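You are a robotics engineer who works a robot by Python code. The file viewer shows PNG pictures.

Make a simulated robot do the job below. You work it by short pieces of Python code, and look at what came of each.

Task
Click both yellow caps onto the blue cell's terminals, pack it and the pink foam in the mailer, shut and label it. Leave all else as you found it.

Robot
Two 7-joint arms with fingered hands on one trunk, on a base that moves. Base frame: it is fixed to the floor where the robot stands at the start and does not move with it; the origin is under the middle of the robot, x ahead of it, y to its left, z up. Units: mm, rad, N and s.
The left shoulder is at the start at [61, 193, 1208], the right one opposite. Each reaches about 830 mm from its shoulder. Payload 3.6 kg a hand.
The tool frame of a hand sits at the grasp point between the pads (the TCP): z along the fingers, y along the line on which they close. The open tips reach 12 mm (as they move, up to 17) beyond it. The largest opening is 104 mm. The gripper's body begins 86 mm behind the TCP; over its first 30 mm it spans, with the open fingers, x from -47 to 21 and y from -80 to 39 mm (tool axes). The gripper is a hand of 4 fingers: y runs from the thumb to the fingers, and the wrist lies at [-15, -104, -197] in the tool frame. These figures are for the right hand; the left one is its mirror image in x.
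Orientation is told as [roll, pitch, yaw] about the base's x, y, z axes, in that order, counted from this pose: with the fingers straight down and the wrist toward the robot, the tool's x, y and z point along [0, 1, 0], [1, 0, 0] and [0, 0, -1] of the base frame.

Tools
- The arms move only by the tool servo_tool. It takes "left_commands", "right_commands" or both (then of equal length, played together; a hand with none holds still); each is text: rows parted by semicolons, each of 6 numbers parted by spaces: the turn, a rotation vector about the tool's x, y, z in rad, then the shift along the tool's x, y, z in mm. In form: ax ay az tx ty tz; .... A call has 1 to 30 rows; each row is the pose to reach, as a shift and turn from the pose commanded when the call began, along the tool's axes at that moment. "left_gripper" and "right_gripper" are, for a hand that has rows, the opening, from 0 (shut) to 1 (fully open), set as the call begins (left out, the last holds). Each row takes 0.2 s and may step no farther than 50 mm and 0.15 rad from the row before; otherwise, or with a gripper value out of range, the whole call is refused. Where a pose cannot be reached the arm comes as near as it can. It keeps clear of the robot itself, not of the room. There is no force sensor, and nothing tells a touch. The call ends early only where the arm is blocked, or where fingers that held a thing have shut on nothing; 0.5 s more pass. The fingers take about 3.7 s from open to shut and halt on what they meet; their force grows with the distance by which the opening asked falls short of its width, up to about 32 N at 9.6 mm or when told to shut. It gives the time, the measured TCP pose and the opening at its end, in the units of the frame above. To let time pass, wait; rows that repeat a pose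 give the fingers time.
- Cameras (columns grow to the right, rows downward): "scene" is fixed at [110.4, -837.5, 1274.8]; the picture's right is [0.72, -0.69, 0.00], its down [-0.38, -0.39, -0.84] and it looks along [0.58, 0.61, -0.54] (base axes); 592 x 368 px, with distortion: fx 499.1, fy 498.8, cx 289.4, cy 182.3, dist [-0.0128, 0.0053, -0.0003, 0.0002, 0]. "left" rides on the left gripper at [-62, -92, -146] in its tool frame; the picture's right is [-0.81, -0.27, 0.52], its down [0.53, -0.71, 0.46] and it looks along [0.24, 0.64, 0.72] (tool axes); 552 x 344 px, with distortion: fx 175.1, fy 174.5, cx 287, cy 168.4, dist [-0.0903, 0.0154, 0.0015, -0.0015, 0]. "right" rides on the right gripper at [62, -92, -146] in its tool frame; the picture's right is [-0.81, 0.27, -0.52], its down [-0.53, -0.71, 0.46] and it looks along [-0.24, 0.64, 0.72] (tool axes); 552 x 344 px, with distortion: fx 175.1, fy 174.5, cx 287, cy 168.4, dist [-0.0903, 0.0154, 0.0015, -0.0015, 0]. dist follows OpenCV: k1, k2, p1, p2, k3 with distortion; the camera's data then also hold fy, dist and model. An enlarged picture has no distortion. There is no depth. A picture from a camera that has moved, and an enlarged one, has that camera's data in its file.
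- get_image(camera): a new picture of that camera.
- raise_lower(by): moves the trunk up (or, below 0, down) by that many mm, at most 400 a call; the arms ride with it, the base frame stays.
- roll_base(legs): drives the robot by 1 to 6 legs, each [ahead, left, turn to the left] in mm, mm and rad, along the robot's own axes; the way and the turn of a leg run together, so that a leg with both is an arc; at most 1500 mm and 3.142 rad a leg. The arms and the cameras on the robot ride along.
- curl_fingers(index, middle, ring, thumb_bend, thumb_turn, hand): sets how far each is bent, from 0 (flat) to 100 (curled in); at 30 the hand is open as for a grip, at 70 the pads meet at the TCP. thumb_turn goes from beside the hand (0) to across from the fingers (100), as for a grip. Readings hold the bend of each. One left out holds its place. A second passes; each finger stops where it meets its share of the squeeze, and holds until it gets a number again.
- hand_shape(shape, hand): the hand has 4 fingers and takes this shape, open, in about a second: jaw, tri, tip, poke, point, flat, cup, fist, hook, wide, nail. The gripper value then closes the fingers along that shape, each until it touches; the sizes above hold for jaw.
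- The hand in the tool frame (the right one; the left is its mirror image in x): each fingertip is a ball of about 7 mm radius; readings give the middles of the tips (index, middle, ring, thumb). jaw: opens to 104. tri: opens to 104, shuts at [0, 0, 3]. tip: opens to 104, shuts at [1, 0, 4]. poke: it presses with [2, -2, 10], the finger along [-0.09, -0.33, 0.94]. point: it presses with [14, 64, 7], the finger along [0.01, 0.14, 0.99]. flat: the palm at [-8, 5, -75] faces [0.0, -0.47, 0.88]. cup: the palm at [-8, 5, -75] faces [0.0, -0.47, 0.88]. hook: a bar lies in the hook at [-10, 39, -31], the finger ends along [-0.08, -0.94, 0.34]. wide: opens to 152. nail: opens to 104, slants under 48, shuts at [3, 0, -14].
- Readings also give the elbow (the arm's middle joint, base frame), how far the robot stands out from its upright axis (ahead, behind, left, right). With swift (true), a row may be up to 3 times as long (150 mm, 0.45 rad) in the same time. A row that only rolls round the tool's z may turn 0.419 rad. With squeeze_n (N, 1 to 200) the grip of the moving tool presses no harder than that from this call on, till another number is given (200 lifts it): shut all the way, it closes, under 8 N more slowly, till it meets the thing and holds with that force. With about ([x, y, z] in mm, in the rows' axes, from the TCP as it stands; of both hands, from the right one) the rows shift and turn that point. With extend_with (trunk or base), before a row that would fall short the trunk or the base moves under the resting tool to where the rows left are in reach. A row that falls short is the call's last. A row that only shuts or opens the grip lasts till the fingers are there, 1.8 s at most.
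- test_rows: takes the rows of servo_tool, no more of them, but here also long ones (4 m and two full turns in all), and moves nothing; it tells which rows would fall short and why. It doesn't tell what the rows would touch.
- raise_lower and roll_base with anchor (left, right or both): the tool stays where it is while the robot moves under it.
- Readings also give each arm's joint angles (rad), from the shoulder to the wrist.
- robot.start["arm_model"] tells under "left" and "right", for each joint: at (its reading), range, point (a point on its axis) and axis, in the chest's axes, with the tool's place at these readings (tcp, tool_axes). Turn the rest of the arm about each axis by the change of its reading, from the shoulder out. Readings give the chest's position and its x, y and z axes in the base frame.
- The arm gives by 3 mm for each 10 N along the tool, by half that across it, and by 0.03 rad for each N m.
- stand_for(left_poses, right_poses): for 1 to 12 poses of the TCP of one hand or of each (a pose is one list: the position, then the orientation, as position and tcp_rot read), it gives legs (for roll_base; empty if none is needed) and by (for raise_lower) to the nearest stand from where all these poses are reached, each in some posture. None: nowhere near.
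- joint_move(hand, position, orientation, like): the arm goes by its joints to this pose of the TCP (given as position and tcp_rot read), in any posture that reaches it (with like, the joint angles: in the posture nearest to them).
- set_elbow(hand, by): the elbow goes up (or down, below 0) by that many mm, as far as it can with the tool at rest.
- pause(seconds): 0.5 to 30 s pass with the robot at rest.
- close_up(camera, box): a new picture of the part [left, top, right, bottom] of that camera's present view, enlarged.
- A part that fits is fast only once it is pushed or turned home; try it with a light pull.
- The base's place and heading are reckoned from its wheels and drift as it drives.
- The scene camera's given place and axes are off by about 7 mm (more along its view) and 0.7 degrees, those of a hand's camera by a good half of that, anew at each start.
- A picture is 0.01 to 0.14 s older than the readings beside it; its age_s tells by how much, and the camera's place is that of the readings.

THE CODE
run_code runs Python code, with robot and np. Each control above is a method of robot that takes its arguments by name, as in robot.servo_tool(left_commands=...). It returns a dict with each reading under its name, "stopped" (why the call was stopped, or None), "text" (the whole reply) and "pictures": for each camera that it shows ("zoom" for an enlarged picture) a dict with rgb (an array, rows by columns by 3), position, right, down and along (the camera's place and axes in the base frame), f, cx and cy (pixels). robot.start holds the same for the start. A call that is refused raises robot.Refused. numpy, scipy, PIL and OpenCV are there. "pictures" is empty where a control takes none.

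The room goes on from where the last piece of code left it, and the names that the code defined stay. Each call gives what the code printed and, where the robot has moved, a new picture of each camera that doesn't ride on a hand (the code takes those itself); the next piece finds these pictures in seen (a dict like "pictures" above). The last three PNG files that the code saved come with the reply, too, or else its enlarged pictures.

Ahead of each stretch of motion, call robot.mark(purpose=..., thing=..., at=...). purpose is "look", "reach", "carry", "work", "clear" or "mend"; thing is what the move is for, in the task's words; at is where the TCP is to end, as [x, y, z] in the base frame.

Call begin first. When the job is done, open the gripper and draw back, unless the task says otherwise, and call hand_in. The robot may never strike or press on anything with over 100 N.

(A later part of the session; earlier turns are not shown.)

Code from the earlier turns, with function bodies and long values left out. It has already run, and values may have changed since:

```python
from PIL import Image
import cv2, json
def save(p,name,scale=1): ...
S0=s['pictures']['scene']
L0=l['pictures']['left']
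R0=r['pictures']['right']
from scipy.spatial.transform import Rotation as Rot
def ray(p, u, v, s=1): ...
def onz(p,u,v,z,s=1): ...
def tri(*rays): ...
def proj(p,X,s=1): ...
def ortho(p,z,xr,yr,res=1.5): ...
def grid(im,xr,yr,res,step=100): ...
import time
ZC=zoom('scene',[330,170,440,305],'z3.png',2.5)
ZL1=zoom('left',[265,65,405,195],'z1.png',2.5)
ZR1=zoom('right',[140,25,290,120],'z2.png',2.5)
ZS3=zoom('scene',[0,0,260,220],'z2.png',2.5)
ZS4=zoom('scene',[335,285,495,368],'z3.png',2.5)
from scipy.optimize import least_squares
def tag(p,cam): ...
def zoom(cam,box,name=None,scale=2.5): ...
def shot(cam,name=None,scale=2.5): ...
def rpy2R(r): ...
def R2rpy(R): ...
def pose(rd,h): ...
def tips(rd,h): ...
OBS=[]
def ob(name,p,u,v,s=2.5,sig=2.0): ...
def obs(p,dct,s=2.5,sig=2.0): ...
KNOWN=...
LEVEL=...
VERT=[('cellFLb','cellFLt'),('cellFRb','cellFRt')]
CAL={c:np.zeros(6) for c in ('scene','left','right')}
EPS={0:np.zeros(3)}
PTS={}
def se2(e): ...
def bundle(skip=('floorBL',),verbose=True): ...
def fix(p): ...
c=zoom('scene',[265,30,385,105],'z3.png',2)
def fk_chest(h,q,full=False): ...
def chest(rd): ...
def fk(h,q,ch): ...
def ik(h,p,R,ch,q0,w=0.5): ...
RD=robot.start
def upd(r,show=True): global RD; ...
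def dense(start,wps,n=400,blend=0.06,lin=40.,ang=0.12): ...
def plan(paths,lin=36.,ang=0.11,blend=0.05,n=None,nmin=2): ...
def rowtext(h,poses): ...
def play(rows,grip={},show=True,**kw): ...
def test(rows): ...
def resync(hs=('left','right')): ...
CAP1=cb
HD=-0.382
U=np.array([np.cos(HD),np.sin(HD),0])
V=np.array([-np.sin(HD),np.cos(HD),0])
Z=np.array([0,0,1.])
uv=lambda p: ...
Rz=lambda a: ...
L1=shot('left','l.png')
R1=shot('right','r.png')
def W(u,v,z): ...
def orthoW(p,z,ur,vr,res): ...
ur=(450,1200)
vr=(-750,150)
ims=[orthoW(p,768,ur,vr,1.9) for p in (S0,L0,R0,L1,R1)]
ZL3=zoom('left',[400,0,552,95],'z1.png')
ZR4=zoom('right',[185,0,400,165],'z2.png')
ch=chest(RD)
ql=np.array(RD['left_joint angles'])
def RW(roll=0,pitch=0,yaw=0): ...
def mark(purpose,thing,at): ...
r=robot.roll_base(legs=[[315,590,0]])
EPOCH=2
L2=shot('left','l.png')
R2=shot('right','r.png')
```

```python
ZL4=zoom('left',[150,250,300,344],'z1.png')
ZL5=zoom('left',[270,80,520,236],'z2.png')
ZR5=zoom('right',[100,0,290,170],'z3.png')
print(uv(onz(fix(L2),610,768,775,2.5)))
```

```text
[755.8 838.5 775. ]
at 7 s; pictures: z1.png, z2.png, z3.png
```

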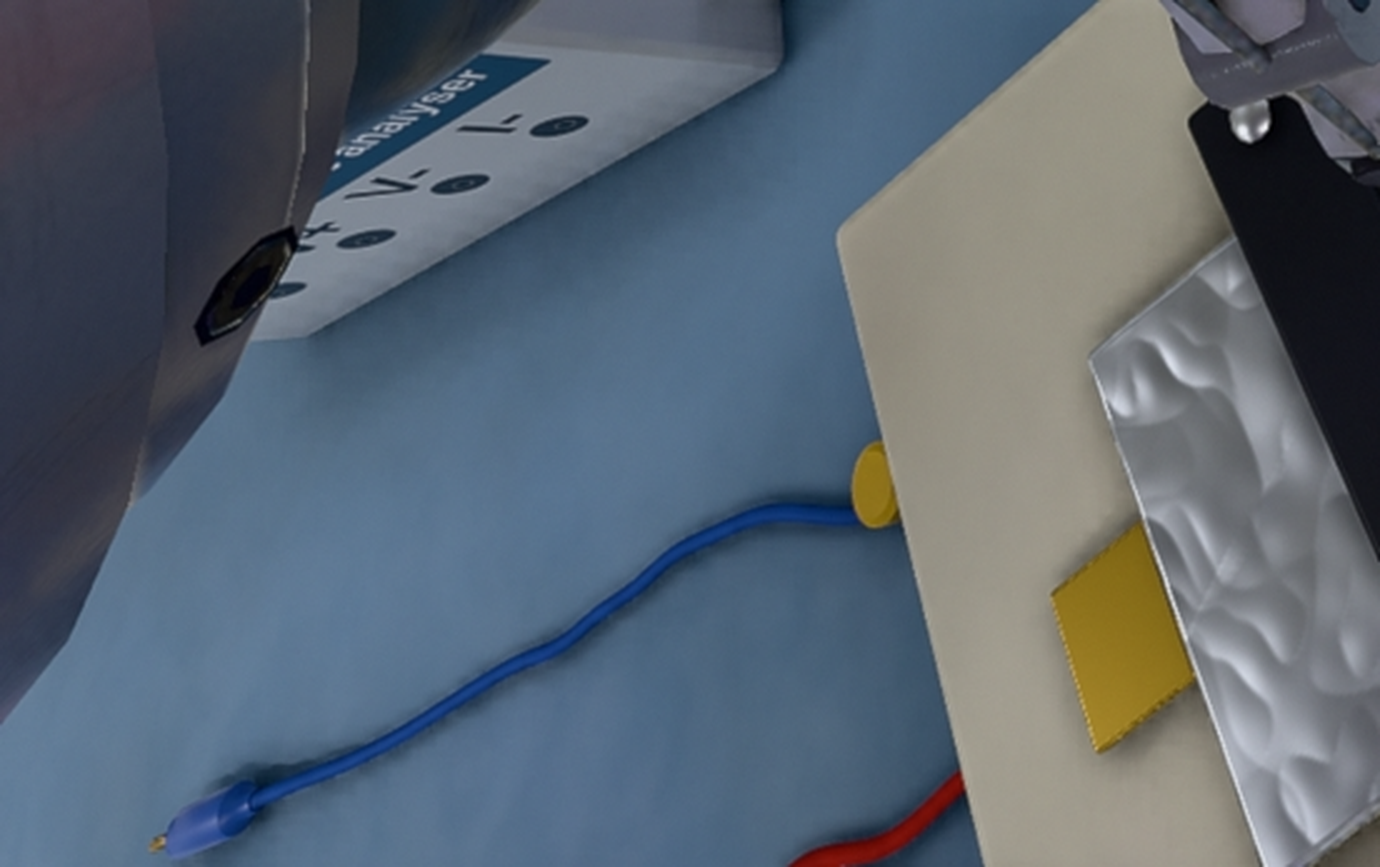

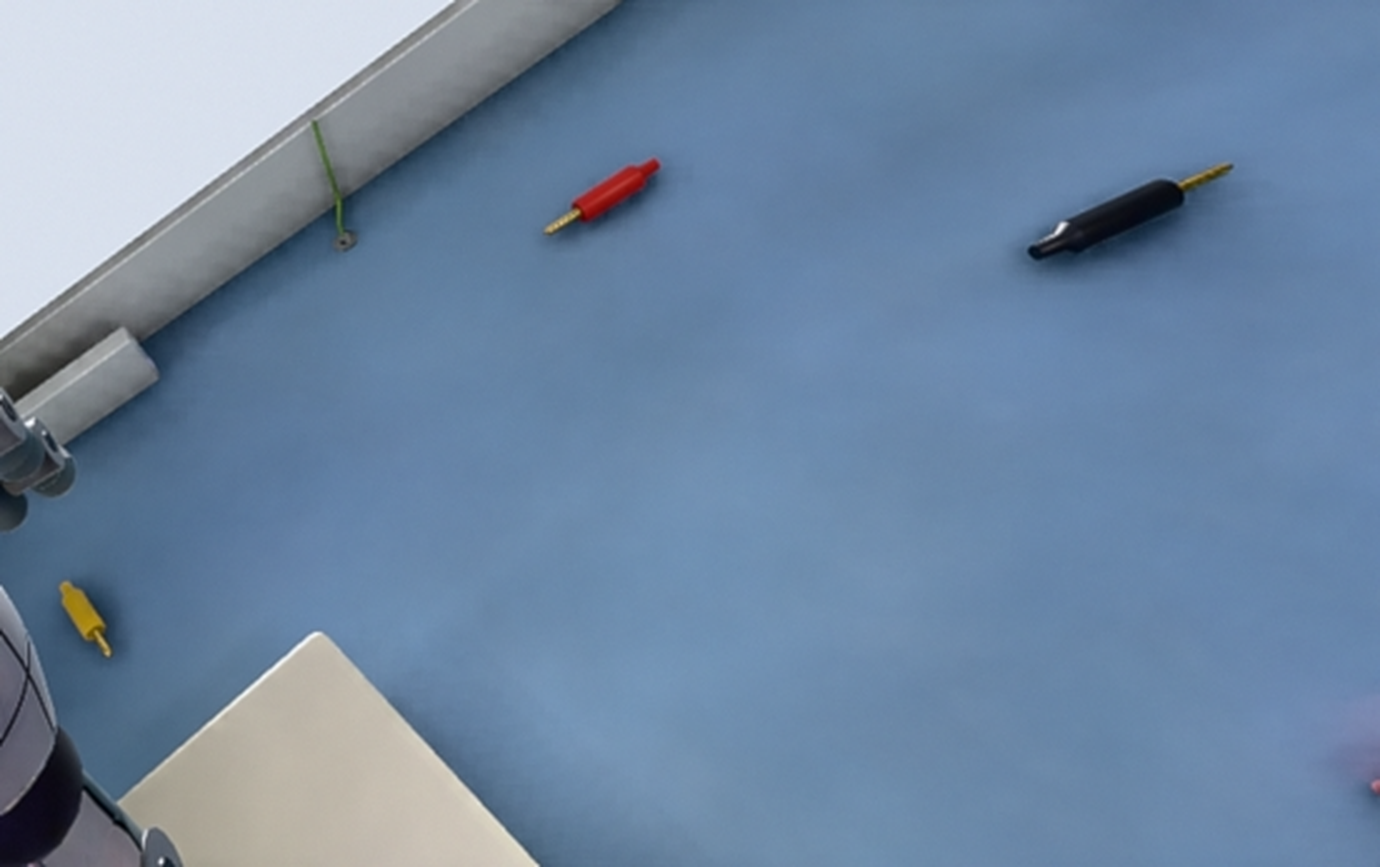

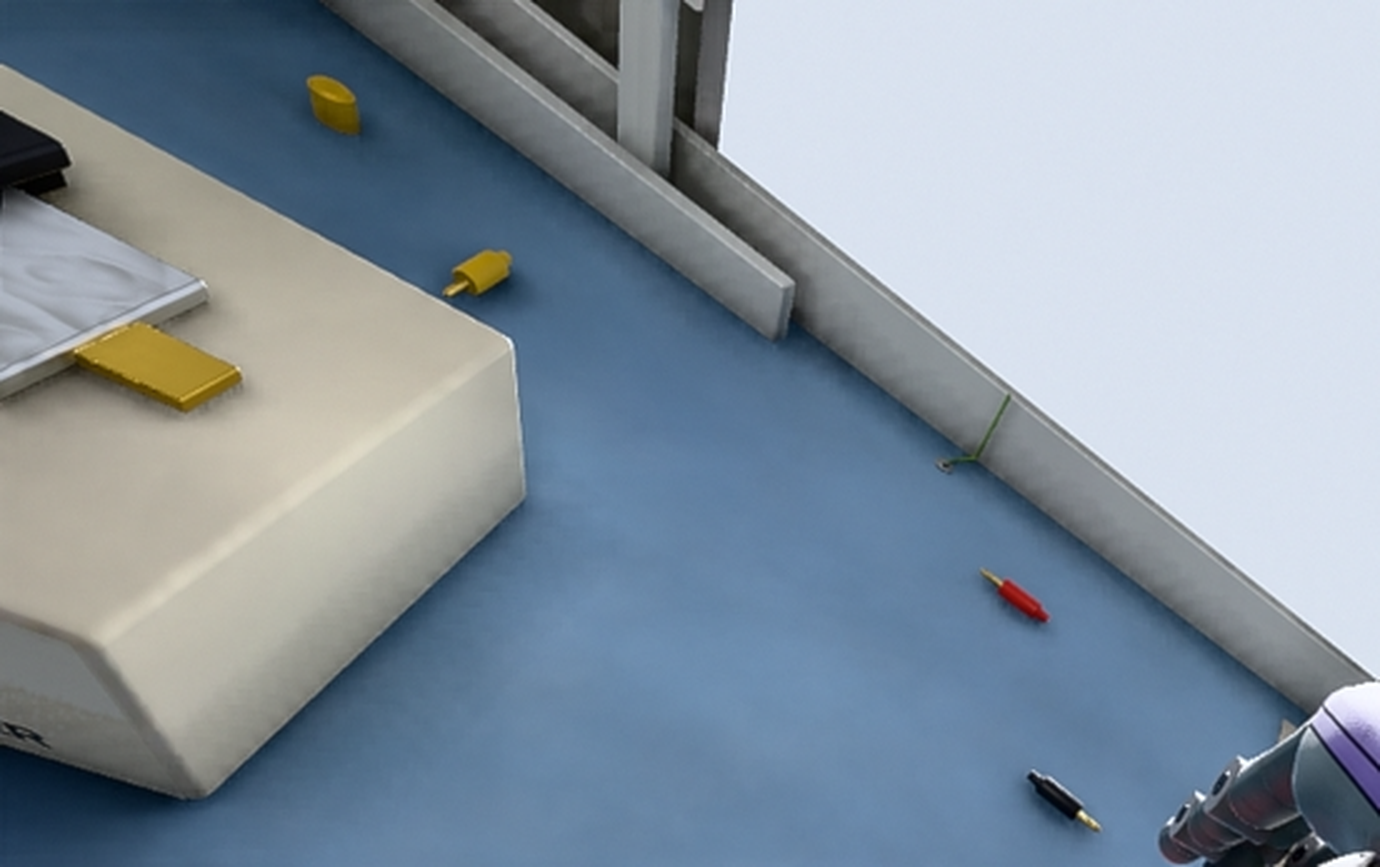

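```python
obs(ZL3,dict(cellBLt=(547,86),cellFLt=(1150,209),cellFRt=(1346,103),cellFLb=(924,634),cellFRb=(1070,565),cellBLb=(466,434),vent=(883,83),boxFRt=(869,682),spotR=(160,68),spotB2=(113,647)))
obs(ZS4,dict(vent=(739,789),spotB2=(294,108),stud1=(311,788),stud2=(1185,631)))
obs(ZR4,dict(dustL=(377,84),dustR=(893,529),s1=(507,368),s2=(551,384),s3=(629,423),s4=(732,375),s5=(738,395),s6=(787,451),spotR=(832,508),spotL=(423,279),cardTRi=(868,204),boxFRb=(585,823),boxFRt=(647,756),boxFLb=(229,589),boxFLt=(247,479),labBR=(174,137),lidTR=(846,412)))
obs(ZC,dict(dustR=(978,487),s1=(297,118),s2=(351,144),s3=(463,218),s4=(572,62),s5=(593,108),s6=(706,251),spotR=(827,417),lidTR=(773,125)))
obs(ZL5,dict(redtip=(546,232),blk=(1034,251),blktip=(1232,167),wiretop=(315,122),snap=(344,240),yeltip=(108,656),holBRt=(318,631)))
obs(ZR5,dict(redtip=(982,571),blk=(1031,774),blktip=(1099,829),wiretop=(1008,396),snap=(943,464),yeltip=(446,294),holBRt=(513,341),cap1top=(329,88),wire=(975,459)))
obs(ZL1,dict(blktip=(545,278),wiretop=(224,103),snap=(251,207)))
obs(ZR1,dict(wiretop=(1115,44),snap=(1024,125)))
obs(c,dict(wiretop=(896,359),snap=(762,548),cap1top=(53,188.5)),s=2)
obs(ZS3,dict(yeltip=(1176,281),holBRt=(1111,231)))
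obs(R2,dict(foamBL=(490,449),foamBR=(670,548),foamFL=(389,586),foamFR=(620,688),cardTL=(945,221),labFR=(816,661)),sig=2.5)
obs(L2,dict(foamBL=(1303,551)),sig=2.5)
obs(L1,dict(cardTL=(502,173),boxFLb=(947,432),dustL=(731,218),foamFL=(532,631)),sig=2.5)
obs(R1,dict(labFL=(332,16),foamBR=(332,43)),sig=2.5)
LEVEL[0].append('cellBLb'); VERT.append(('cellBLb','cellBLt'))
t=time.time(); bundle(skip=('floorBL','stud1','stud2')); print(time.time()-t)
```

```text
cost 116.08035852611678
scene [ 0.45   1.554 -0.003] [-0.955 -3.159 -5.48 ] sd [0.071 0.183 0.16 ] [4.094 2.135 5.396]
left [ 0.102 -0.139  0.072] [-0.081 -4.276 -3.996] sd [0.154 0.144 0.151] [1.36  1.141 1.78 ]
right [ 0.12   0.265 -0.145] [ 0.612 -2.997 -5.578] sd [0.124 0.14  0.133] [1.369 1.128 1.561]
{0: array([-1.675,  1.5  , -0.011]), 1: array([-3.473,  0.606, -0.003]), 2: array([0., 0., 0.])}
outliers [('spotR', 'left', array([40.5,  0.8])), ('spotR', 'right', array([-13.1,  -2.2])), ('blktip', 'left', array([-0.2, -3.2])), ('wiretop', 'left', array([-2.1, -1.2])), ('yeltip', 'left', array([-0.3, -2.8])), ('holBRt', 'left', array([-0.3, -2.9])), ('blk', 'right', array([-2.6,  0.3])), ('foamBL', 'left', array([ 0.7, -2.1]))]
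blk [905.6 -78.3 766.5] [1.6 1.5 1.9]
blktip [ 878.2 -125.8  767. ] [1.6 1.8 2.1]
boxBLt [ 606.3 -391.   832.3] [2.5 2.8 1.8]
boxBRb [ 520.4 -603.1  760.2] [3.  3.5 2. ]
boxBRt [ 520.9 -603.4  832.3] [3.  3.4 1.8]
boxFLb [ 469.5 -334.5  760. ] [2.4 2.6 1.9]
boxFLt [ 468.9 -332.6  831.9] [2.4 2.5 1.6]
boxFRb [ 381.4 -546.2  761.2] [3.1 3.4 1.9]
boxFRt [ 380.4 -546.2  832.8] [3.1 3.4 1.6]
c56 [ 914.6 -371.7  920.9] [3.5 2.9 2. ]
c67 [ 880.4 -466.4  921.1] [3.6 3.  2. ]
cap1top [1216.3  339.9  775.9] [4.5 2.9 2.7]
cardTL [1004.8 -292.5 1025.1] [2.9 2.4 1.7]
cardTRi [ 845.6 -672.2  998.1] [3.4 3.7 1.8]
cellBLb [ 513.8 -725.8  760.2] [3.2 3.9 1.9]
cellBLt [ 513.9 -725.8  849.3] [3.2 3.9 1.7]
cellBRt [ 500.1 -747.4  849.3] [3.4 4.  1.8]
cellFLb [ 389.8 -646.   760.2] [3.3 3.7 1.9]
cellFLt [ 390.1 -646.   849.3] [3.3 3.7 1.6]
cellFRb [ 376.  -667.9  760. ] [3.4 3.9 1.9]
cellFRt [ 376.3 -667.9  849.3] [3.4 3.9 1.7]
dustL [ 623.5 -344.1  949.1] [2.2 2.4 1.4]
dustR [ 501.  -649.   948.6] [3.3 3.6 1.6]
foamBL [782.5  56.1 773.6] [1.5 1.4 1.8]
foamBR [ 718.4 -102.   774.1] [1.8 1.6 1.9]
foamFL [675.1  96.1 774.4] [1.7 1.5 1.9]
foamFR [612.8 -61.2 774. ] [1.6 1.6 1.8]
foamFRb [612.8 -60.5 760. ] [1.7 1.8 1.8]
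holBRt [986.3 189.6 844.7] [2.  1.4 2.1]
icoFL [ 707.2 -175.5  835.1] [1.6 1.8 1.6]
icoFR [ 689.9 -208.9  834.8] [1.7 1.9 1.6]
l0index [541.6 -11.9 966.1] [2.3 2.1 1.3]
l0mid [542.9   5.6 964.6] [2.5 2.1 1.4]
labBL [ 759.5 -180.9  834.9] [1.7 1.8 1.6]
labBR [ 724.9 -248.5  834.7] [2.  2.  1.7]
labFL [ 657.7 -128.4  834.1] [1.6 1.7 1.6]
labFR [ 622.5 -196.7  834. ] [1.7 1.9 1.5]
lidTR [ 523.5 -590.9  977.5] [3.1 3.3 1.5]
r0index [ 381.6 -350.8  962.6] [2.8 2.7 1.4]
r0mid [ 383.  -368.3  961.3] [2.7 2.7 1.2]
r0ring [ 383.7 -385.1  965.9] [2.6 2.7 1.3]
r0thumb [ 264.4 -356.   963.4] [2.8 2.9 1.3]
redtip [1064.7  -39.8  766.3] [2.2 1.7 2.1]
s1 [ 584.9 -438.6  880.4] [2.6 2.8 1.7]
s2 [ 575.3 -461.7  889.1] [2.7 2.9 1.7]
s3 [ 557.8 -505.   900.2] [2.8 3.  1.7]
s4 [ 545.  -535.5  955.3] [2.9 3.1 1.5]
s5 [ 542.2 -543.   950.2] [2.9 3.2 1.6]
s6 [ 527.8 -579.   944.3] [3.  3.3 1.6]
snap [1167.6   -6.6  761.1] [2.9 1.8 2.2]
spotB [ 580.9 -449.6  808.3] [2.3 2.8 1.7]
spotB2 [ 529.3 -574.3  813.5] [2.8 3.3 1.7]
spotL [ 606.8 -385.8  889.4] [2.1 2.5 1.5]
spotR [ 525.9 -608.   926. ] [2.9 3.4 1.5]
vent [ 444.8 -696.7  850.8] [3.3 3.8 1.6]
wire [1189.2  -28.5  763.1] [3.3 2.  2.4]
wiretop [1188.2  -32.8  819.1] [3.1 1.9 2.1]
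yeltip [1105.2  257.2  765.9] [2.9 2.  2.7]
1.6845784187316895
at 7 s; pictures: none, as the robot has not moved
```

```python
OBS[:]=[o for o in OBS if not(o['n']=='spotR' and o['cam']=='left')]
def tag(p,cam): p['cam']=cam; p['epoch']=0 if cam=='scene' else EPOCH; p['rd']=RD; return p
def fix(p):
    q=dict(p); C=np.stack([p['right'],p['down'],p['along']],1); c=CAL[p['cam']]
    o=p['position']+C@c[3:]; C=C@Rot.from_rotvec(c[:3]).as_matrix()
    if p['epoch']!=EPOCH:
        R,t=se2(EPS[p['epoch']]); o=R@o+t; C=R@C
    q['position']=o; q['right'],q['down'],q['along']=C.T
    return q
SKIP={'floorBL','stud1','stud2'}
def bundle(show=()):
    O=[o for o in OBS if o['n'] not in SKIP]
    names=sorted({o['n'] for o in O}); ix={n:i for i,n in enumerate(names)}
    X0=[]
    for n in names:
        oo=[o for o in O if o['n']==n]
        if n in PTS: X0.append(PTS[n])
        elif n in KNOWN: X0.append(KNOWN[n][0])
        elif len({tuple(o['o'].round(0)) for o in oo})>1: X0.append(tri(*[(o['o'],o['C']@o['d']) for o in oo])[0])
        else:
            o=oo[0]; d=o['C']@o['d']; X0.append(o['o']+d*(800-o['o'][2])/d[2])
    cams=['scene','left','right']; eps=[e for e in EPS if e!=EPOCH]
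    x0=np.concatenate([CAL[c] for c in cams]+[EPS[e] for e in eps]+[np.ravel(X0)])
    n0=18+3*len(eps)
    oc=np.array([cams.index(o['cam']) for o in O]); oi=np.array([ix[o['n']] for o in O]); oe=np.array([o['ep'] if o['cam']!='scene' else 0 for o in O])
    oo=np.array([o['o'] for o in O]); oC=np.array([np.linalg.inv(o['C']) for o in O]); od=np.array([o['d'] for o in O]); osg=np.array([np.hypot(o['sig'],0 if o['cam']=='scene' else 0.001/o['d'][2]**2) for o in O])
    def res(x):
        cal=x[:18].reshape(3,6); E={e:x[18+3*i:21+3*i] for i,e in enumerate(eps)}; E[EPOCH]=np.zeros(3)
        X=x[n0:].reshape(-1,3); P=X[oi].copy()
        for e in eps:
            R,t=se2(E[e]); m=oe==e; P[m]=(P[m]-t)@R
        c=np.einsum('nij,nj->ni',oC,P-oo)-cal[oc,3:]
        Rc=Rot.from_rotvec(cal[:,:3]).as_matrix()
        c=np.einsum('nji,nj->ni',Rc[oc],c)
        r=[((c[:,:2]/c[:,2:]-od[:,:2]/od[:,2:])/osg[:,None]).ravel()]
        r+=[cal[0,:3]/0.01,cal[0,3:]/8,cal[1:,:3].ravel()/0.006,cal[1:,3:].ravel()/4]
        for e in eps: r.append((E[e]-E[e+1])/[15,15,0.02])
        for n,(k,e) in KNOWN.items():
            if n in ix:
                R,t=se2(E[e]); r.append((X[ix[n]]-(R@k+t))/1.5)
        for g in LEVEL:
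            z=np.array([X[ix[n],2] for n in g if n in ix]); r.append((z-z.mean())/0.7)
        for a,b in VERT: r.append((X[ix[a],:2]-X[ix[b],:2])/0.5)
        return np.concatenate(r)
    s=least_squares(res,x0,x_scale='jac',loss='soft_l1')
    x=s.x
    for i,c in enumerate(cams): CAL[c]=x[6*i:6*i+6]
    for i,e in enumerate(eps): EPS[e]=x[18+3*i:21+3*i]
    X=x[n0:].reshape(-1,3); r=res(x)[:2*len(O)].reshape(-1,2)
    sd=np.sqrt(np.diag(np.linalg.pinv(s.jac.T@s.jac)))
    for n in names: PTS[n]=X[ix[n]]
    print('cost',s.cost)
    for i,c in enumerate(cams): print(c,np.degrees(CAL[c][:3]),CAL[c][3:],'sd',np.degrees(sd[6*i:6*i+3]),sd[6*i+3:6*i+6])
    print(EPS)
    print('outliers',[(o['n'],o['cam'],rr.round(1)) for o,rr in zip(O,r) if np.abs(rr).max()>2.5])
    for n in show: print(n,PTS[n].round(1),uv(PTS[n]),sd[n0+3*ix[n]:n0+3*ix[n]+3].round(1))
bundle(['cap1top','holBRt'])
CAP2=onz(fix(ZL4),873,487,776.3,2.5); print('cap2',uv(CAP2))
print([uv(onz(fix(ZL4),u,v,845,2.5)) for u,v in [(836,235),(981,866)]],uv(onz(fix(ZL4),782,68,760,2.5)))
mark('reach','yellow caps',CAP2)
for h in ('left','right'):
    r=robot.hand_shape(shape='tri',hand=h); upd(r,False); print(r[h+'_fingertips'],r[h+'_bend'])
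r=robot.roll_base(legs=[[0,285,0]]); upd(r,False); resync(); upd(r); print(r['robot x, y, heading'])
EPOCH=3; EPS[3]=np.zeros(3)
L3=shot('left','l.png'); R3=shot('right','r.png')
```

```text
cost 46.051039622590295
scene [ 0.461  1.058 -0.262] [ 6.32  -6.666  1.179] sd [0.08  0.179 0.153] [2.653 1.428 3.873]
left [ 0.056 -0.07   0.146] [-0.595 -4.687 -4.162] sd [0.167 0.155 0.163] [1.38  1.193 1.814]
right [ 0.076  0.215 -0.093] [ 0.796 -2.767 -5.591] sd [0.135 0.154 0.143] [1.416 1.181 1.604]
{0: array([-2.054,  0.673, -0.01 ]), 1: array([-3.917, -0.034, -0.003]), 2: array([0., 0., 0.])}
outliers []
cap1top [1216.3  340.1  775.4] [1001.8  769.   775.4] [5.2 3.4 3. ]
holBRt [986.5 189.9 844. ] [844.6 543.9 844. ] [2.1 1.5 2.2]
cap2 [754.7 835.6 776.3]
[array([795. , 775.6, 845. ]), array([686.1, 754.6, 845. ])] [878.3 873.7 760. ]
[[-7.1, 57.9, 2.8], [9.3, 59.0, 4.5], [25.1, -6.3, -52.3], [0.4, -59.6, 2.0]] [31.0, 30.0, 94.0, 30.0, 97.0]
[[9.1, 58.0, 3.0], [-9.2, 59.5, 4.1], [-24.8, -8.8, -51.7], [-0.1, -59.3, 1.6]] [31.0, 30.0, 93.0, 30.0, 97.0]
left [1069.4  496.8  968.8] [-0.002  0.    -0.396] gap 101.8 err [0. 0. 0.] [0. 0. 0.] q [ 1.14  0.14 -0.77  2.02  0.16 -1.96  0.83]
right [789.9 230.2 965.9] [-0.002  0.001 -0.395] gap 102.1 err [0. 0. 0.] [0. 0. 0.] q [-0.42  1.01  0.88  2.5   1.02 -1.25  0.47]
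t 11.6 chest [659.8, 668.7, 1215.7]
[621.0, 682.5, -0.396]
at 12 s; pictures: scene, l.png, r.png
```

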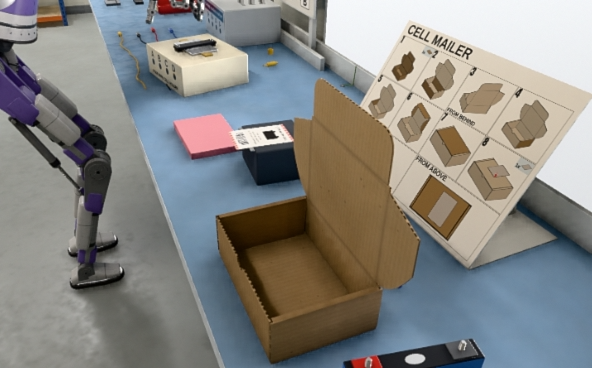

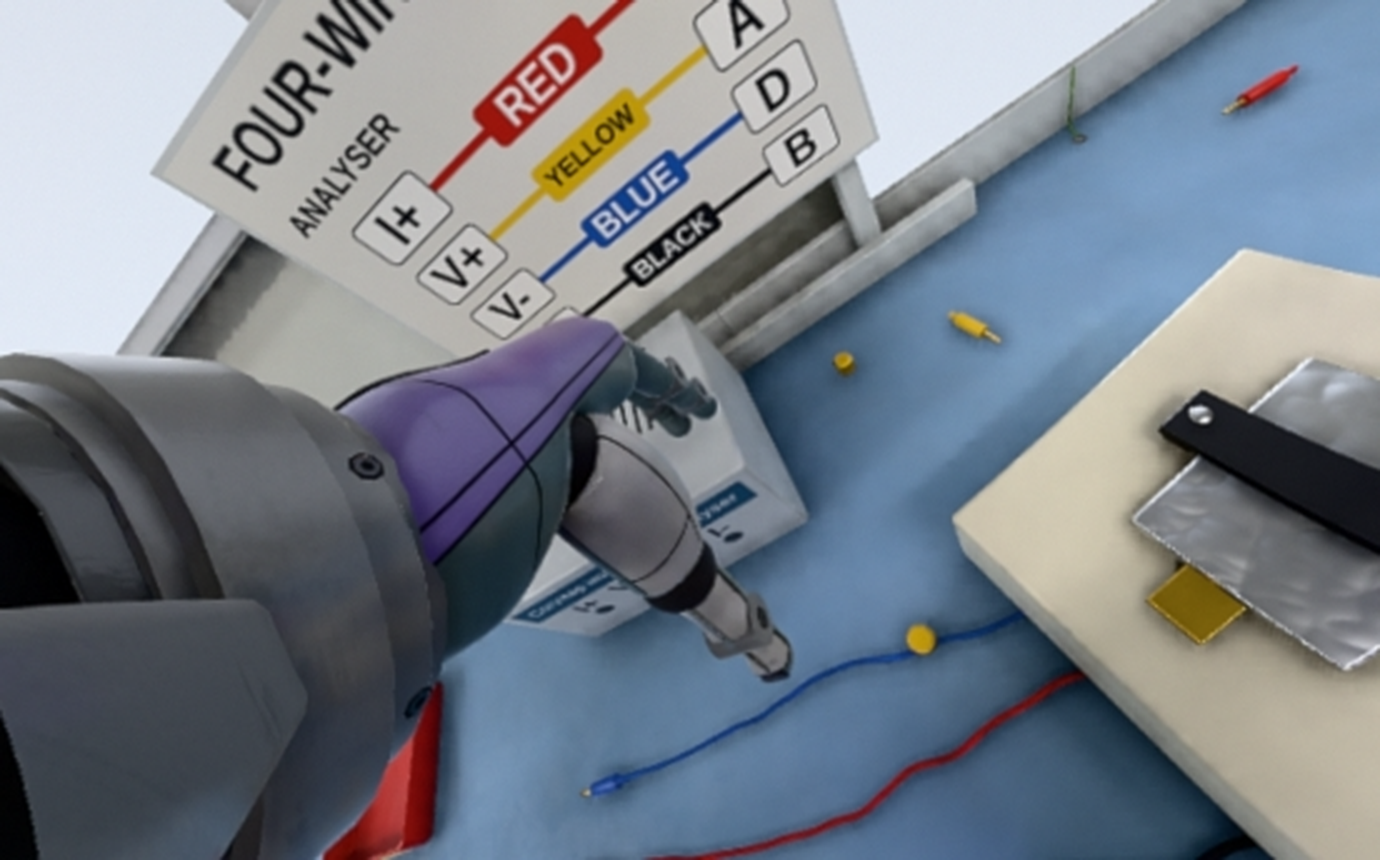

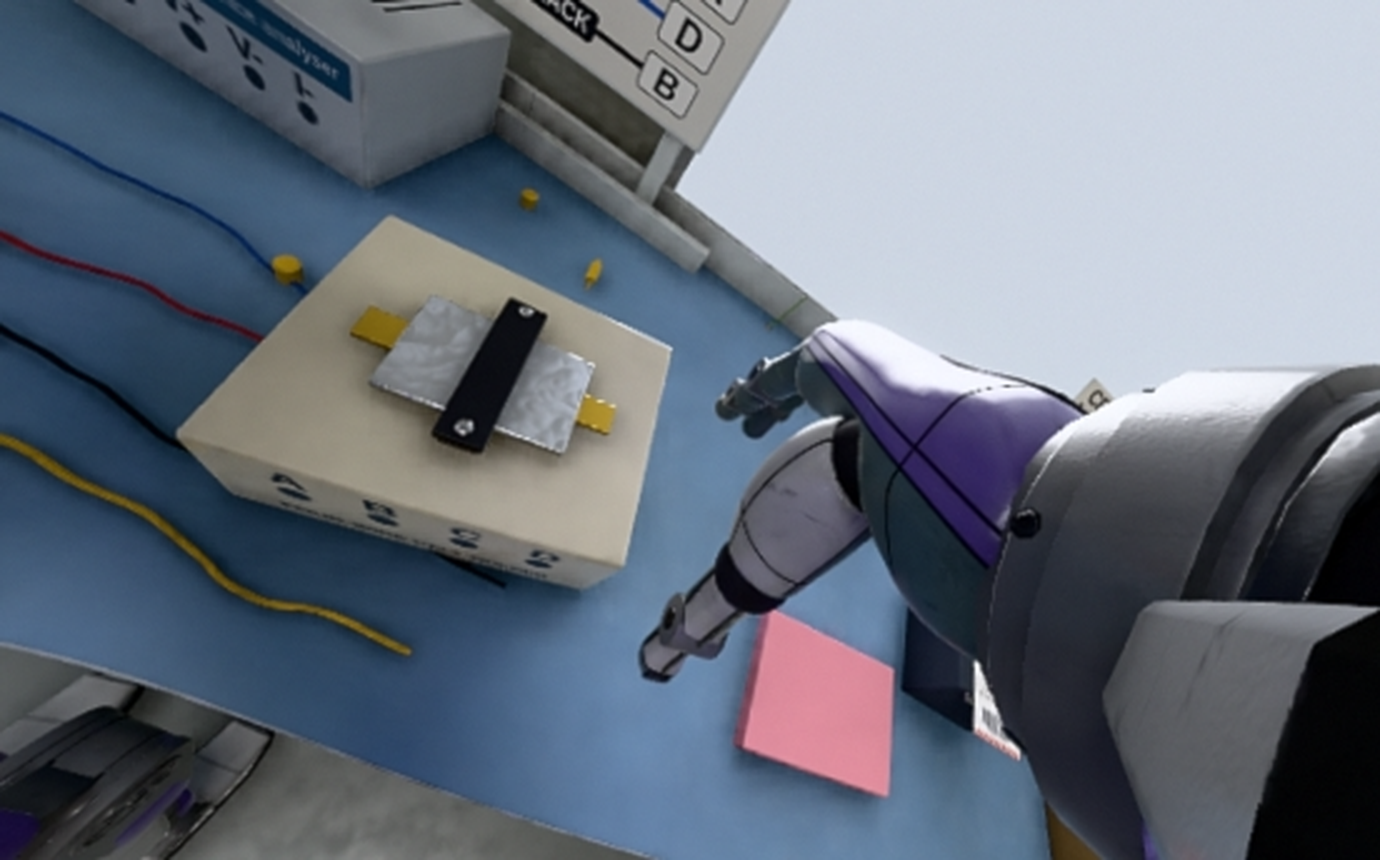

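```python
def zoomat(cam,X,name=None,k=6,scale=2.5,base=None):
    b=base or shot(cam); u,v=proj(fix(b),X)[0]; H_,W_=b['rgb'].shape[:2]
    w,h=W_/k,H_/k; u=np.clip(u,w/2,W_-w/2); v=np.clip(v,h/2,H_-h/2)
    return zoom(cam,[u-w/2,v-h/2,u+w/2,v+h/2],name,scale)
ZL6=zoom('left',[300,30,520,167],'z1.png')
ZL7=zoom('left',[310,185,470,285],'z2.png')
ZR6=zoom('right',[95,45,275,157],'z3.png')
```

```text
at 12 s; pictures: z1.png, z2.png, z3.png
```

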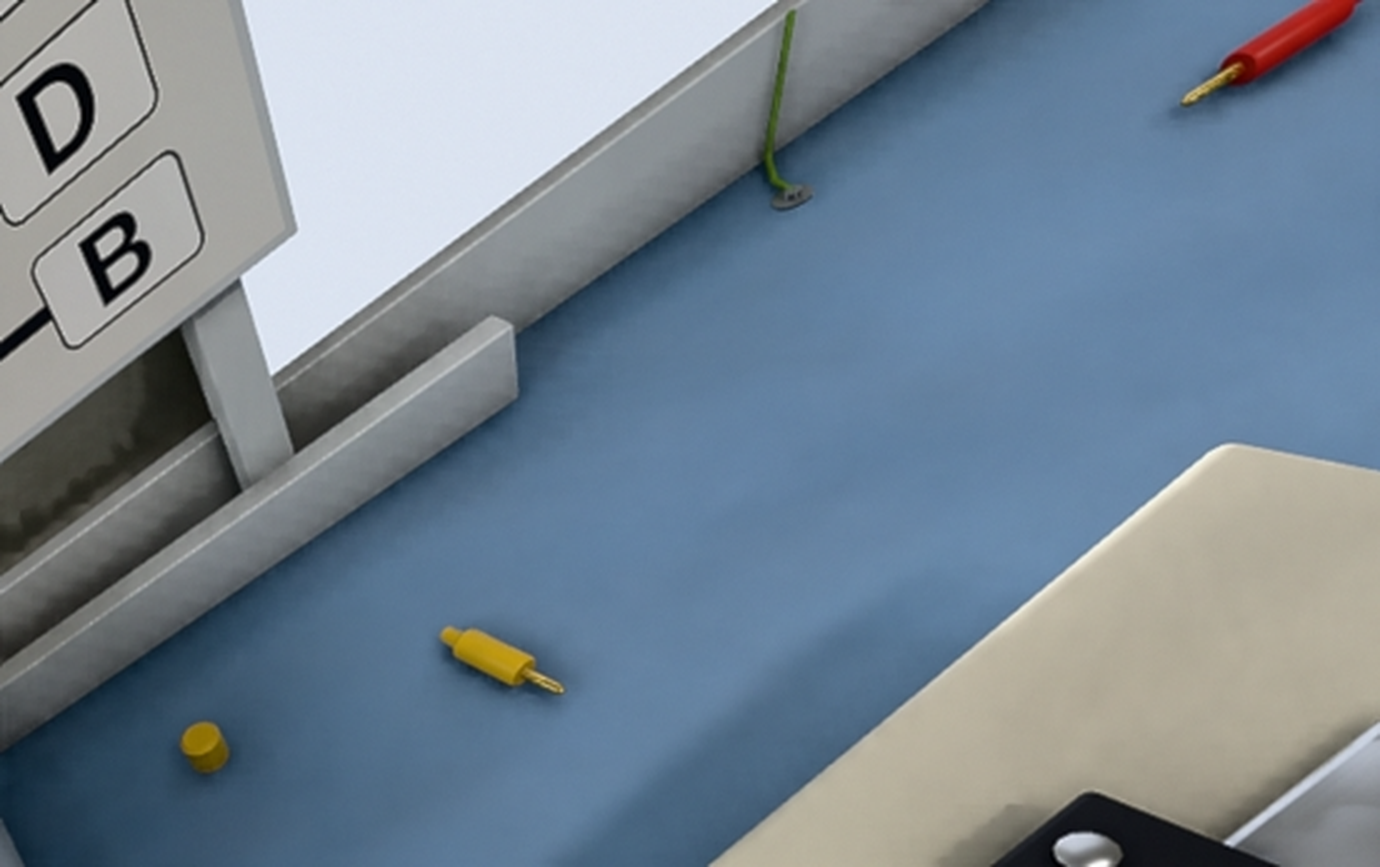

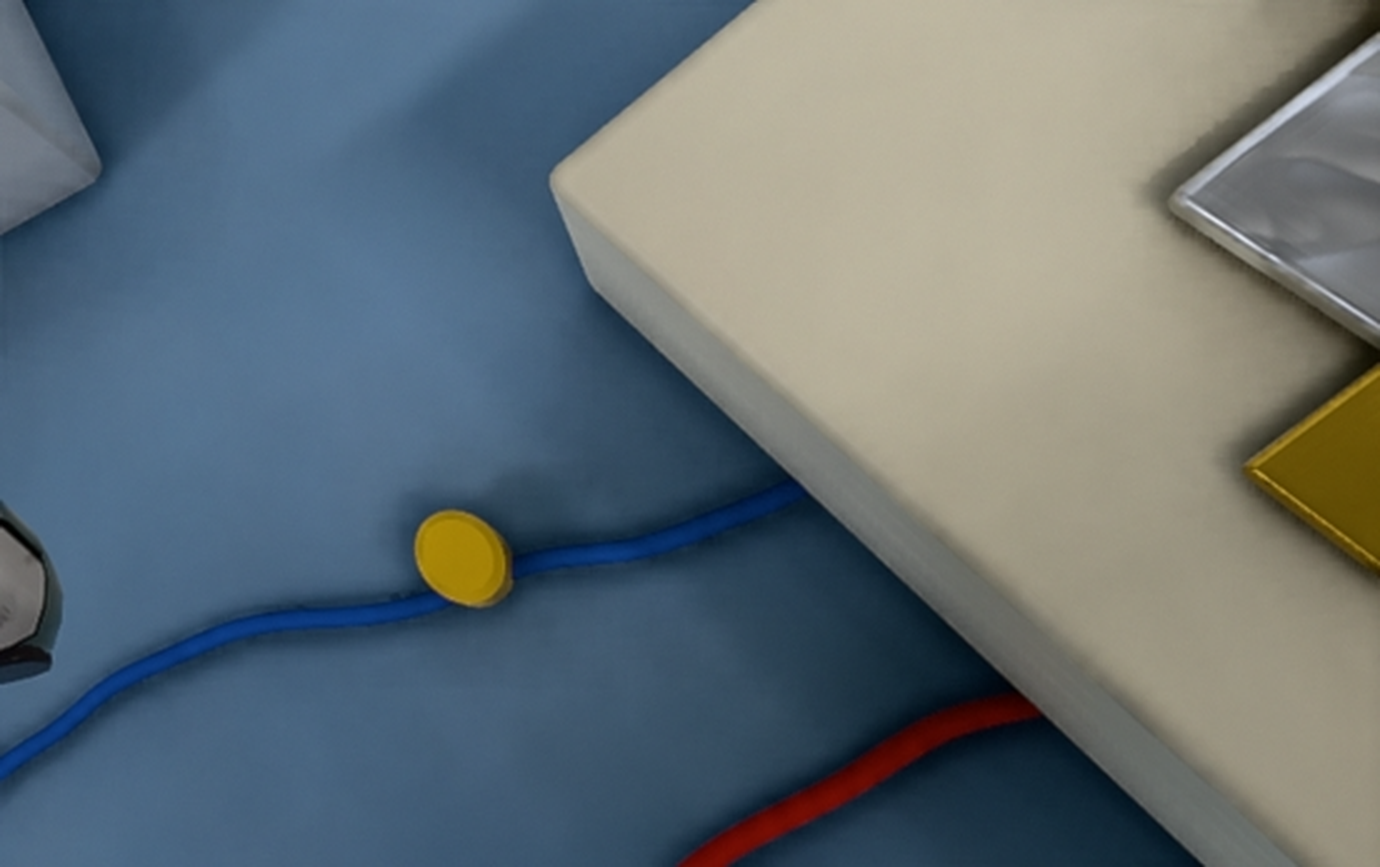

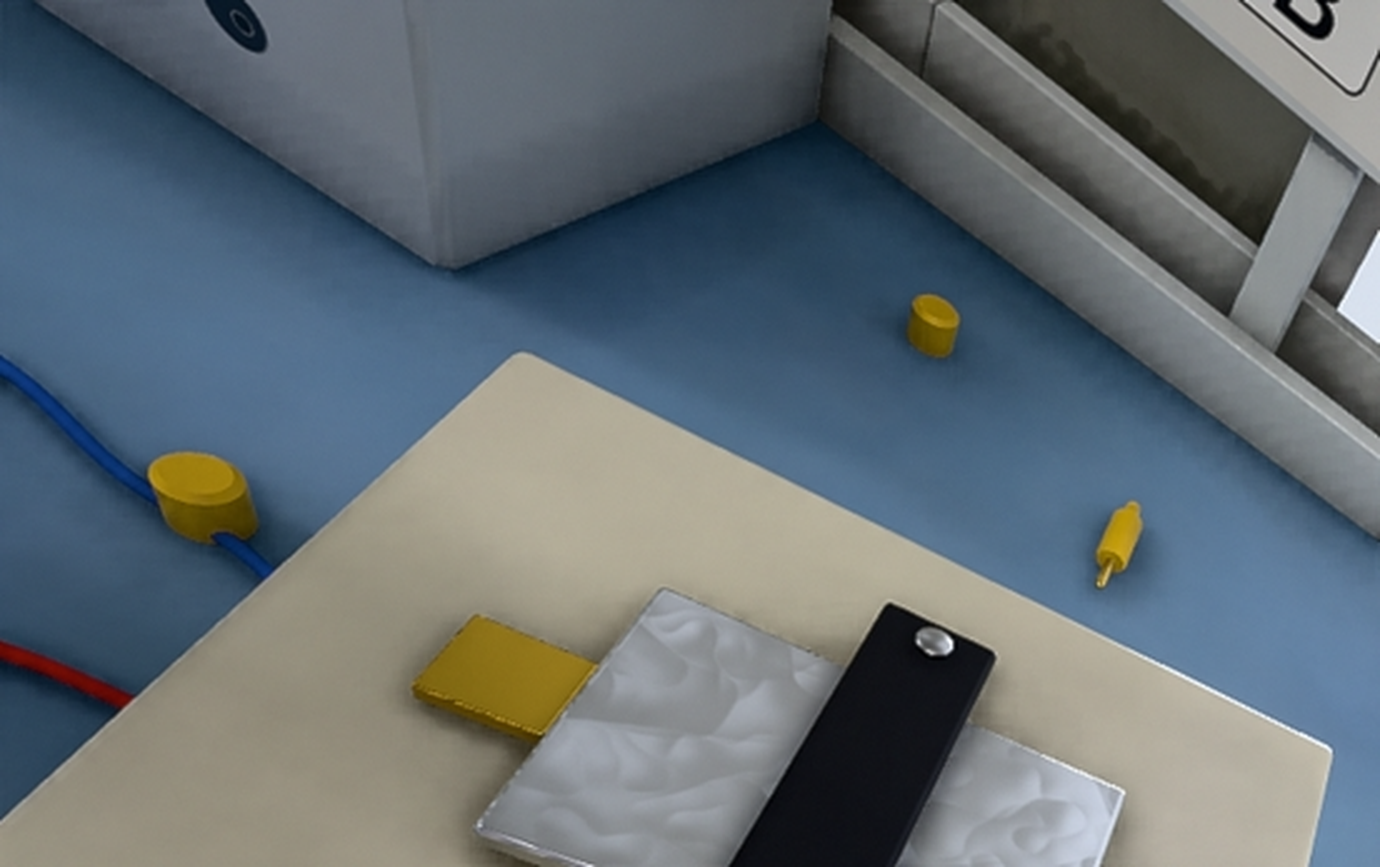

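```python
obs(ZL6,dict(cap1top=(201,738),yeltip=(563,690),redtip=(1184,104),snap=(792,197),wiretop=(791,12),holBRt=(1223,443)))
obs(ZL7,dict(cap2top=(458,555),holBLt=(553,178),tabL=(1250,470),pouchL=(1177,199)))
obs(ZR6,dict(cap1top=(933,307),cap2top=(194,474),yeltip=(1101,587),holBRt=(1333,748),holBLt=(521,351),tabL=(477,616),pouchL=(664,590)))
obs(ZL4,dict(cap2top=(873,487),holBLt=(836,235),tabL=(1053,597),pouchL=(1091,360)))
obs(R3,dict(foamBL=(772,609),foamBR=(893,669),foamFL=(739,745),foamFR=(888,797),labFR=(1019,760)),sig=2.5)
LEVEL.append(['cap1top','cap2top'])
bundle(['cap1top','cap2top','holBLt','holBRt','snap','boxFLb'])
ZT=PTS['boxFLb'][2]
CAP1=PTS['cap1top'].copy();CAP2=PTS['cap2top'].copy()
print('analyser top corner',uv(tri(ray(fix(L3),752,467,2.5),ray(fix(R3),357,60,2.5))[0]),uv(tri(ray(fix(L3),681,310,2.5),ray(fix(R3),509,30,2.5))[0]),'sign',uv(tri(ray(fix(L3),877,139,2.5),ray(fix(R3),698,152,2.5))[0]))
test(plan({'left':[(CAP2+[0,0,40],RW()),(CAP2,RW())]}))
test(plan({'right':[(CAP1+[0,0,130]-40*U,RW(yaw=0.2)),(CAP1,RW(yaw=0.2))]}))
```

```text
cost 55.79527411107058
scene [ 0.411  1.072 -0.268] [ 6.1   -7.323  1.626] sd [0.061 0.179 0.146] [2.64  1.314 3.74 ]
left [0.122 0.061 0.136] [-1.039 -4.115 -4.09 ] sd [0.142 0.133 0.149] [1.364 1.062 1.716]
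right [ 0.05   0.218 -0.112] [ 1.084 -2.849 -5.142] sd [0.123 0.144 0.141] [1.37  1.13  1.541]
{0: array([-6.063,  0.366, -0.012]), 1: array([-7.48 , -0.368, -0.004]), 2: array([-3.834,  1.392, -0.004]), 3: array([0., 0., 0.])}
outliers []
cap1top [1212.   336.6  774.7] [999.2 764.1 774.7] [2.6 1.6 2. ]
cap2top [1010.5  491.2  774.8] [754.6 832.5 774.8] [1.7 1.4 2.1]
holBLt [1026.2  421.9  842.4] [794.9 774.  842.4] [1.7 1.1 1.8]
holBRt [984.  187.7 842.4] [843.2 541.  842.4] [1.5 1.4 1.7]
snap [1162.2  -10.4  760.5] [1082.3  423.6  760.5] [2.3 2.3 2. ]
boxFLb [ 463.4 -336.4  760.7] [ 555.4 -139.4  760.7] [3.4 3.9 1.9]
analyser top corner [868.9 861.7 889.5] [1063.9  862.8  889.1] sign [1085.6  632.6  897.3]
every row is in reach
left fingertips at the last pose, as now bent (base frame): [[1060.0, 462.0, 772.0], [1067.0, 477.0, 771.0], [1012.0, 517.0, 830.0], [953.0, 513.0, 773.0]]
every row is in reach
right fingertips at the last pose, as now bent (base frame): [[1270.0, 334.0, 772.0], [1268.0, 316.0, 771.0], [1200.0, 312.0, 830.0], [1152.0, 347.0, 773.0]]
at 12 s; pictures: scene
```

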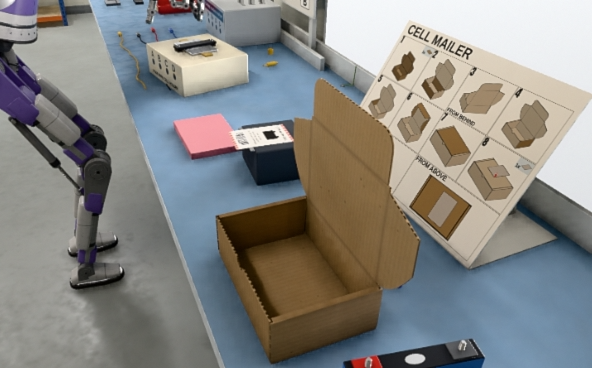

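```python
mark('reach','yellow cap',CAP2+[0,0,2])
play(plan({'left':[(CAP2+[0,0,70],RW()),(CAP2+[0,0,28],RW())]},lin=25),grip={'left':0.33})
print(RD['left_fingertips'],RD['left_bend'])
a=zoomat('left',CAP2,'z1.png',k=4); b=zoomat('right',CAP2+[0,0,15],'z2.png',k=5)
```

```text
left [1010.5  492.4  802.3] [ 0.005  0.    -0.386] gap 34.2 err [-0.   1.2 -0.5] [ 0.005 -0.002 -0.004] q [ 0.89  0.24 -1.08  1.9  -0.06 -1.61  1.1 ]
right [788.9 230.  964.9] [ 0.     0.001 -0.395] gap 102.1 err [-1.  -0.2 -1. ] [ 0.002 -0.001 -0.   ] q [-0.42  1.    0.88  2.5   1.03 -1.25  0.47]
t 13.8 chest [659.1, 667.2, 1215.5]
[[-9.0, 24.4, 3.7], [8.2, 23.4, 4.5], [24.5, -7.0, -54.6], [0.0, -25.4, 3.2]] [57.0, 57.0, 95.0, 56.0, 100.0]
at 14 s; pictures: scene, z1.png, z2.png
```

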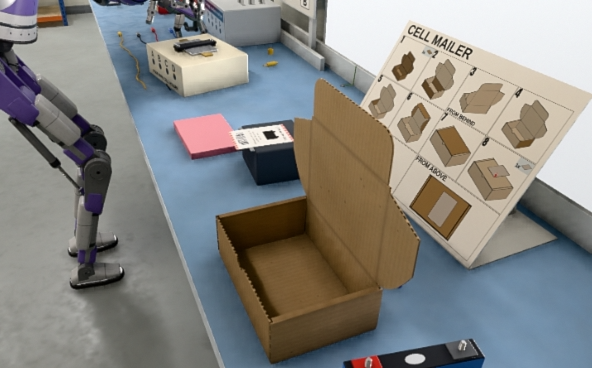

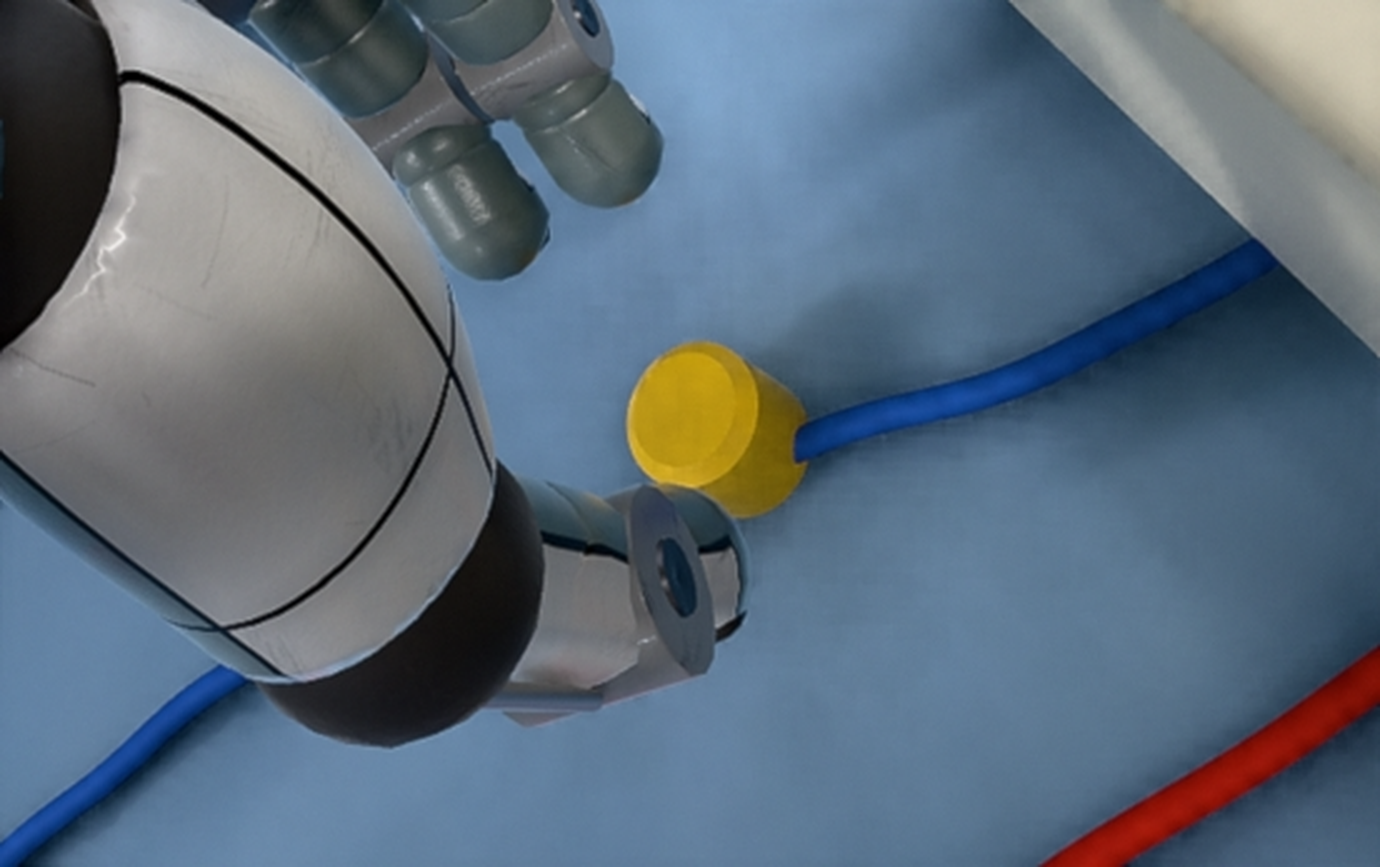

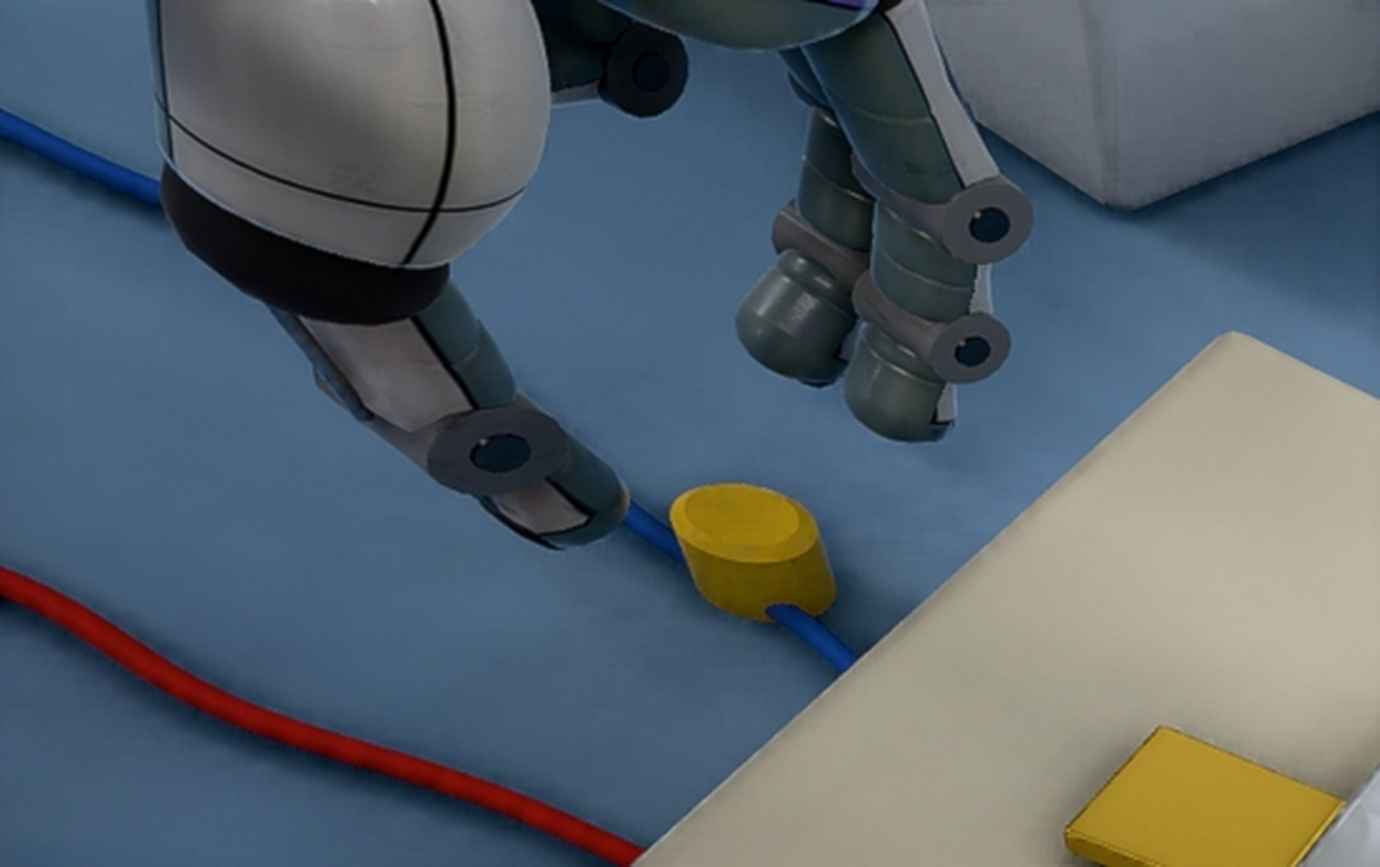

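```python
def circ(c,ax,r,n=48):
    ax=np.array(ax,float)/np.linalg.norm(ax); e1=np.cross(ax,[0.3,0.5,0.81]); e1/=np.linalg.norm(e1); e2=np.cross(ax,e1)
    t=np.linspace(0,2*np.pi,n+1); return c+r*(np.outer(np.cos(t),e1)+np.outer(np.sin(t),e2))
CR,CH,CC=9.,16.,2.
def capmodel(top,ax=Z): ax=np.array(ax,float); return [circ(top,ax,CR-CC),circ(top-CC*ax,ax,CR),circ(top-CH*ax,ax,CR)]
def overlay(p,name=None,lines=(),balls=(),s=2.5,crop=None,col=(255,0,255)):
    q=fix(p); im=np.array(Image.fromarray(p['rgb']).resize((int(p['rgb'].shape[1]*s),int(p['rgb'].shape[0]*s)),Image.LANCZOS))
    for L in lines: cv2.polylines(im,[(proj(q,L,s)*16).astype(np.int32)],False,col,1,cv2.LINE_AA,4)
    for c_ in balls: cv2.polylines(im,[(proj(q,circ(c_,c_-q['position'],7),s)*16).astype(np.int32)],False,(0,255,0),1,cv2.LINE_AA,4)
    if crop is not None:
        u,v=proj(q,crop[0],s)[0].astype(int); w=crop[1]; im=np.pad(im,((w,w),(w,w),(0,0)))[v:v+2*w,u:u+2*w]
    if name: Image.fromarray(im).save(name)
    return im
T=tips(RD,'left')
Image.fromarray(np.hstack([overlay(p,None,capmodel(CAP2),T,crop=(CAP2+[0,0,8],330)) for p in (a,b)])).save('o.png')
print(tri(ray(fix(a),686,409,2.5),ray(fix(b),742,514,2.5)),CAP2)
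```

```text
(array([1011.1,  489.8,  774.9]), [0.4, 0.4]) [1010.521  491.247  774.806]
at 14 s; pictures: o.png
```

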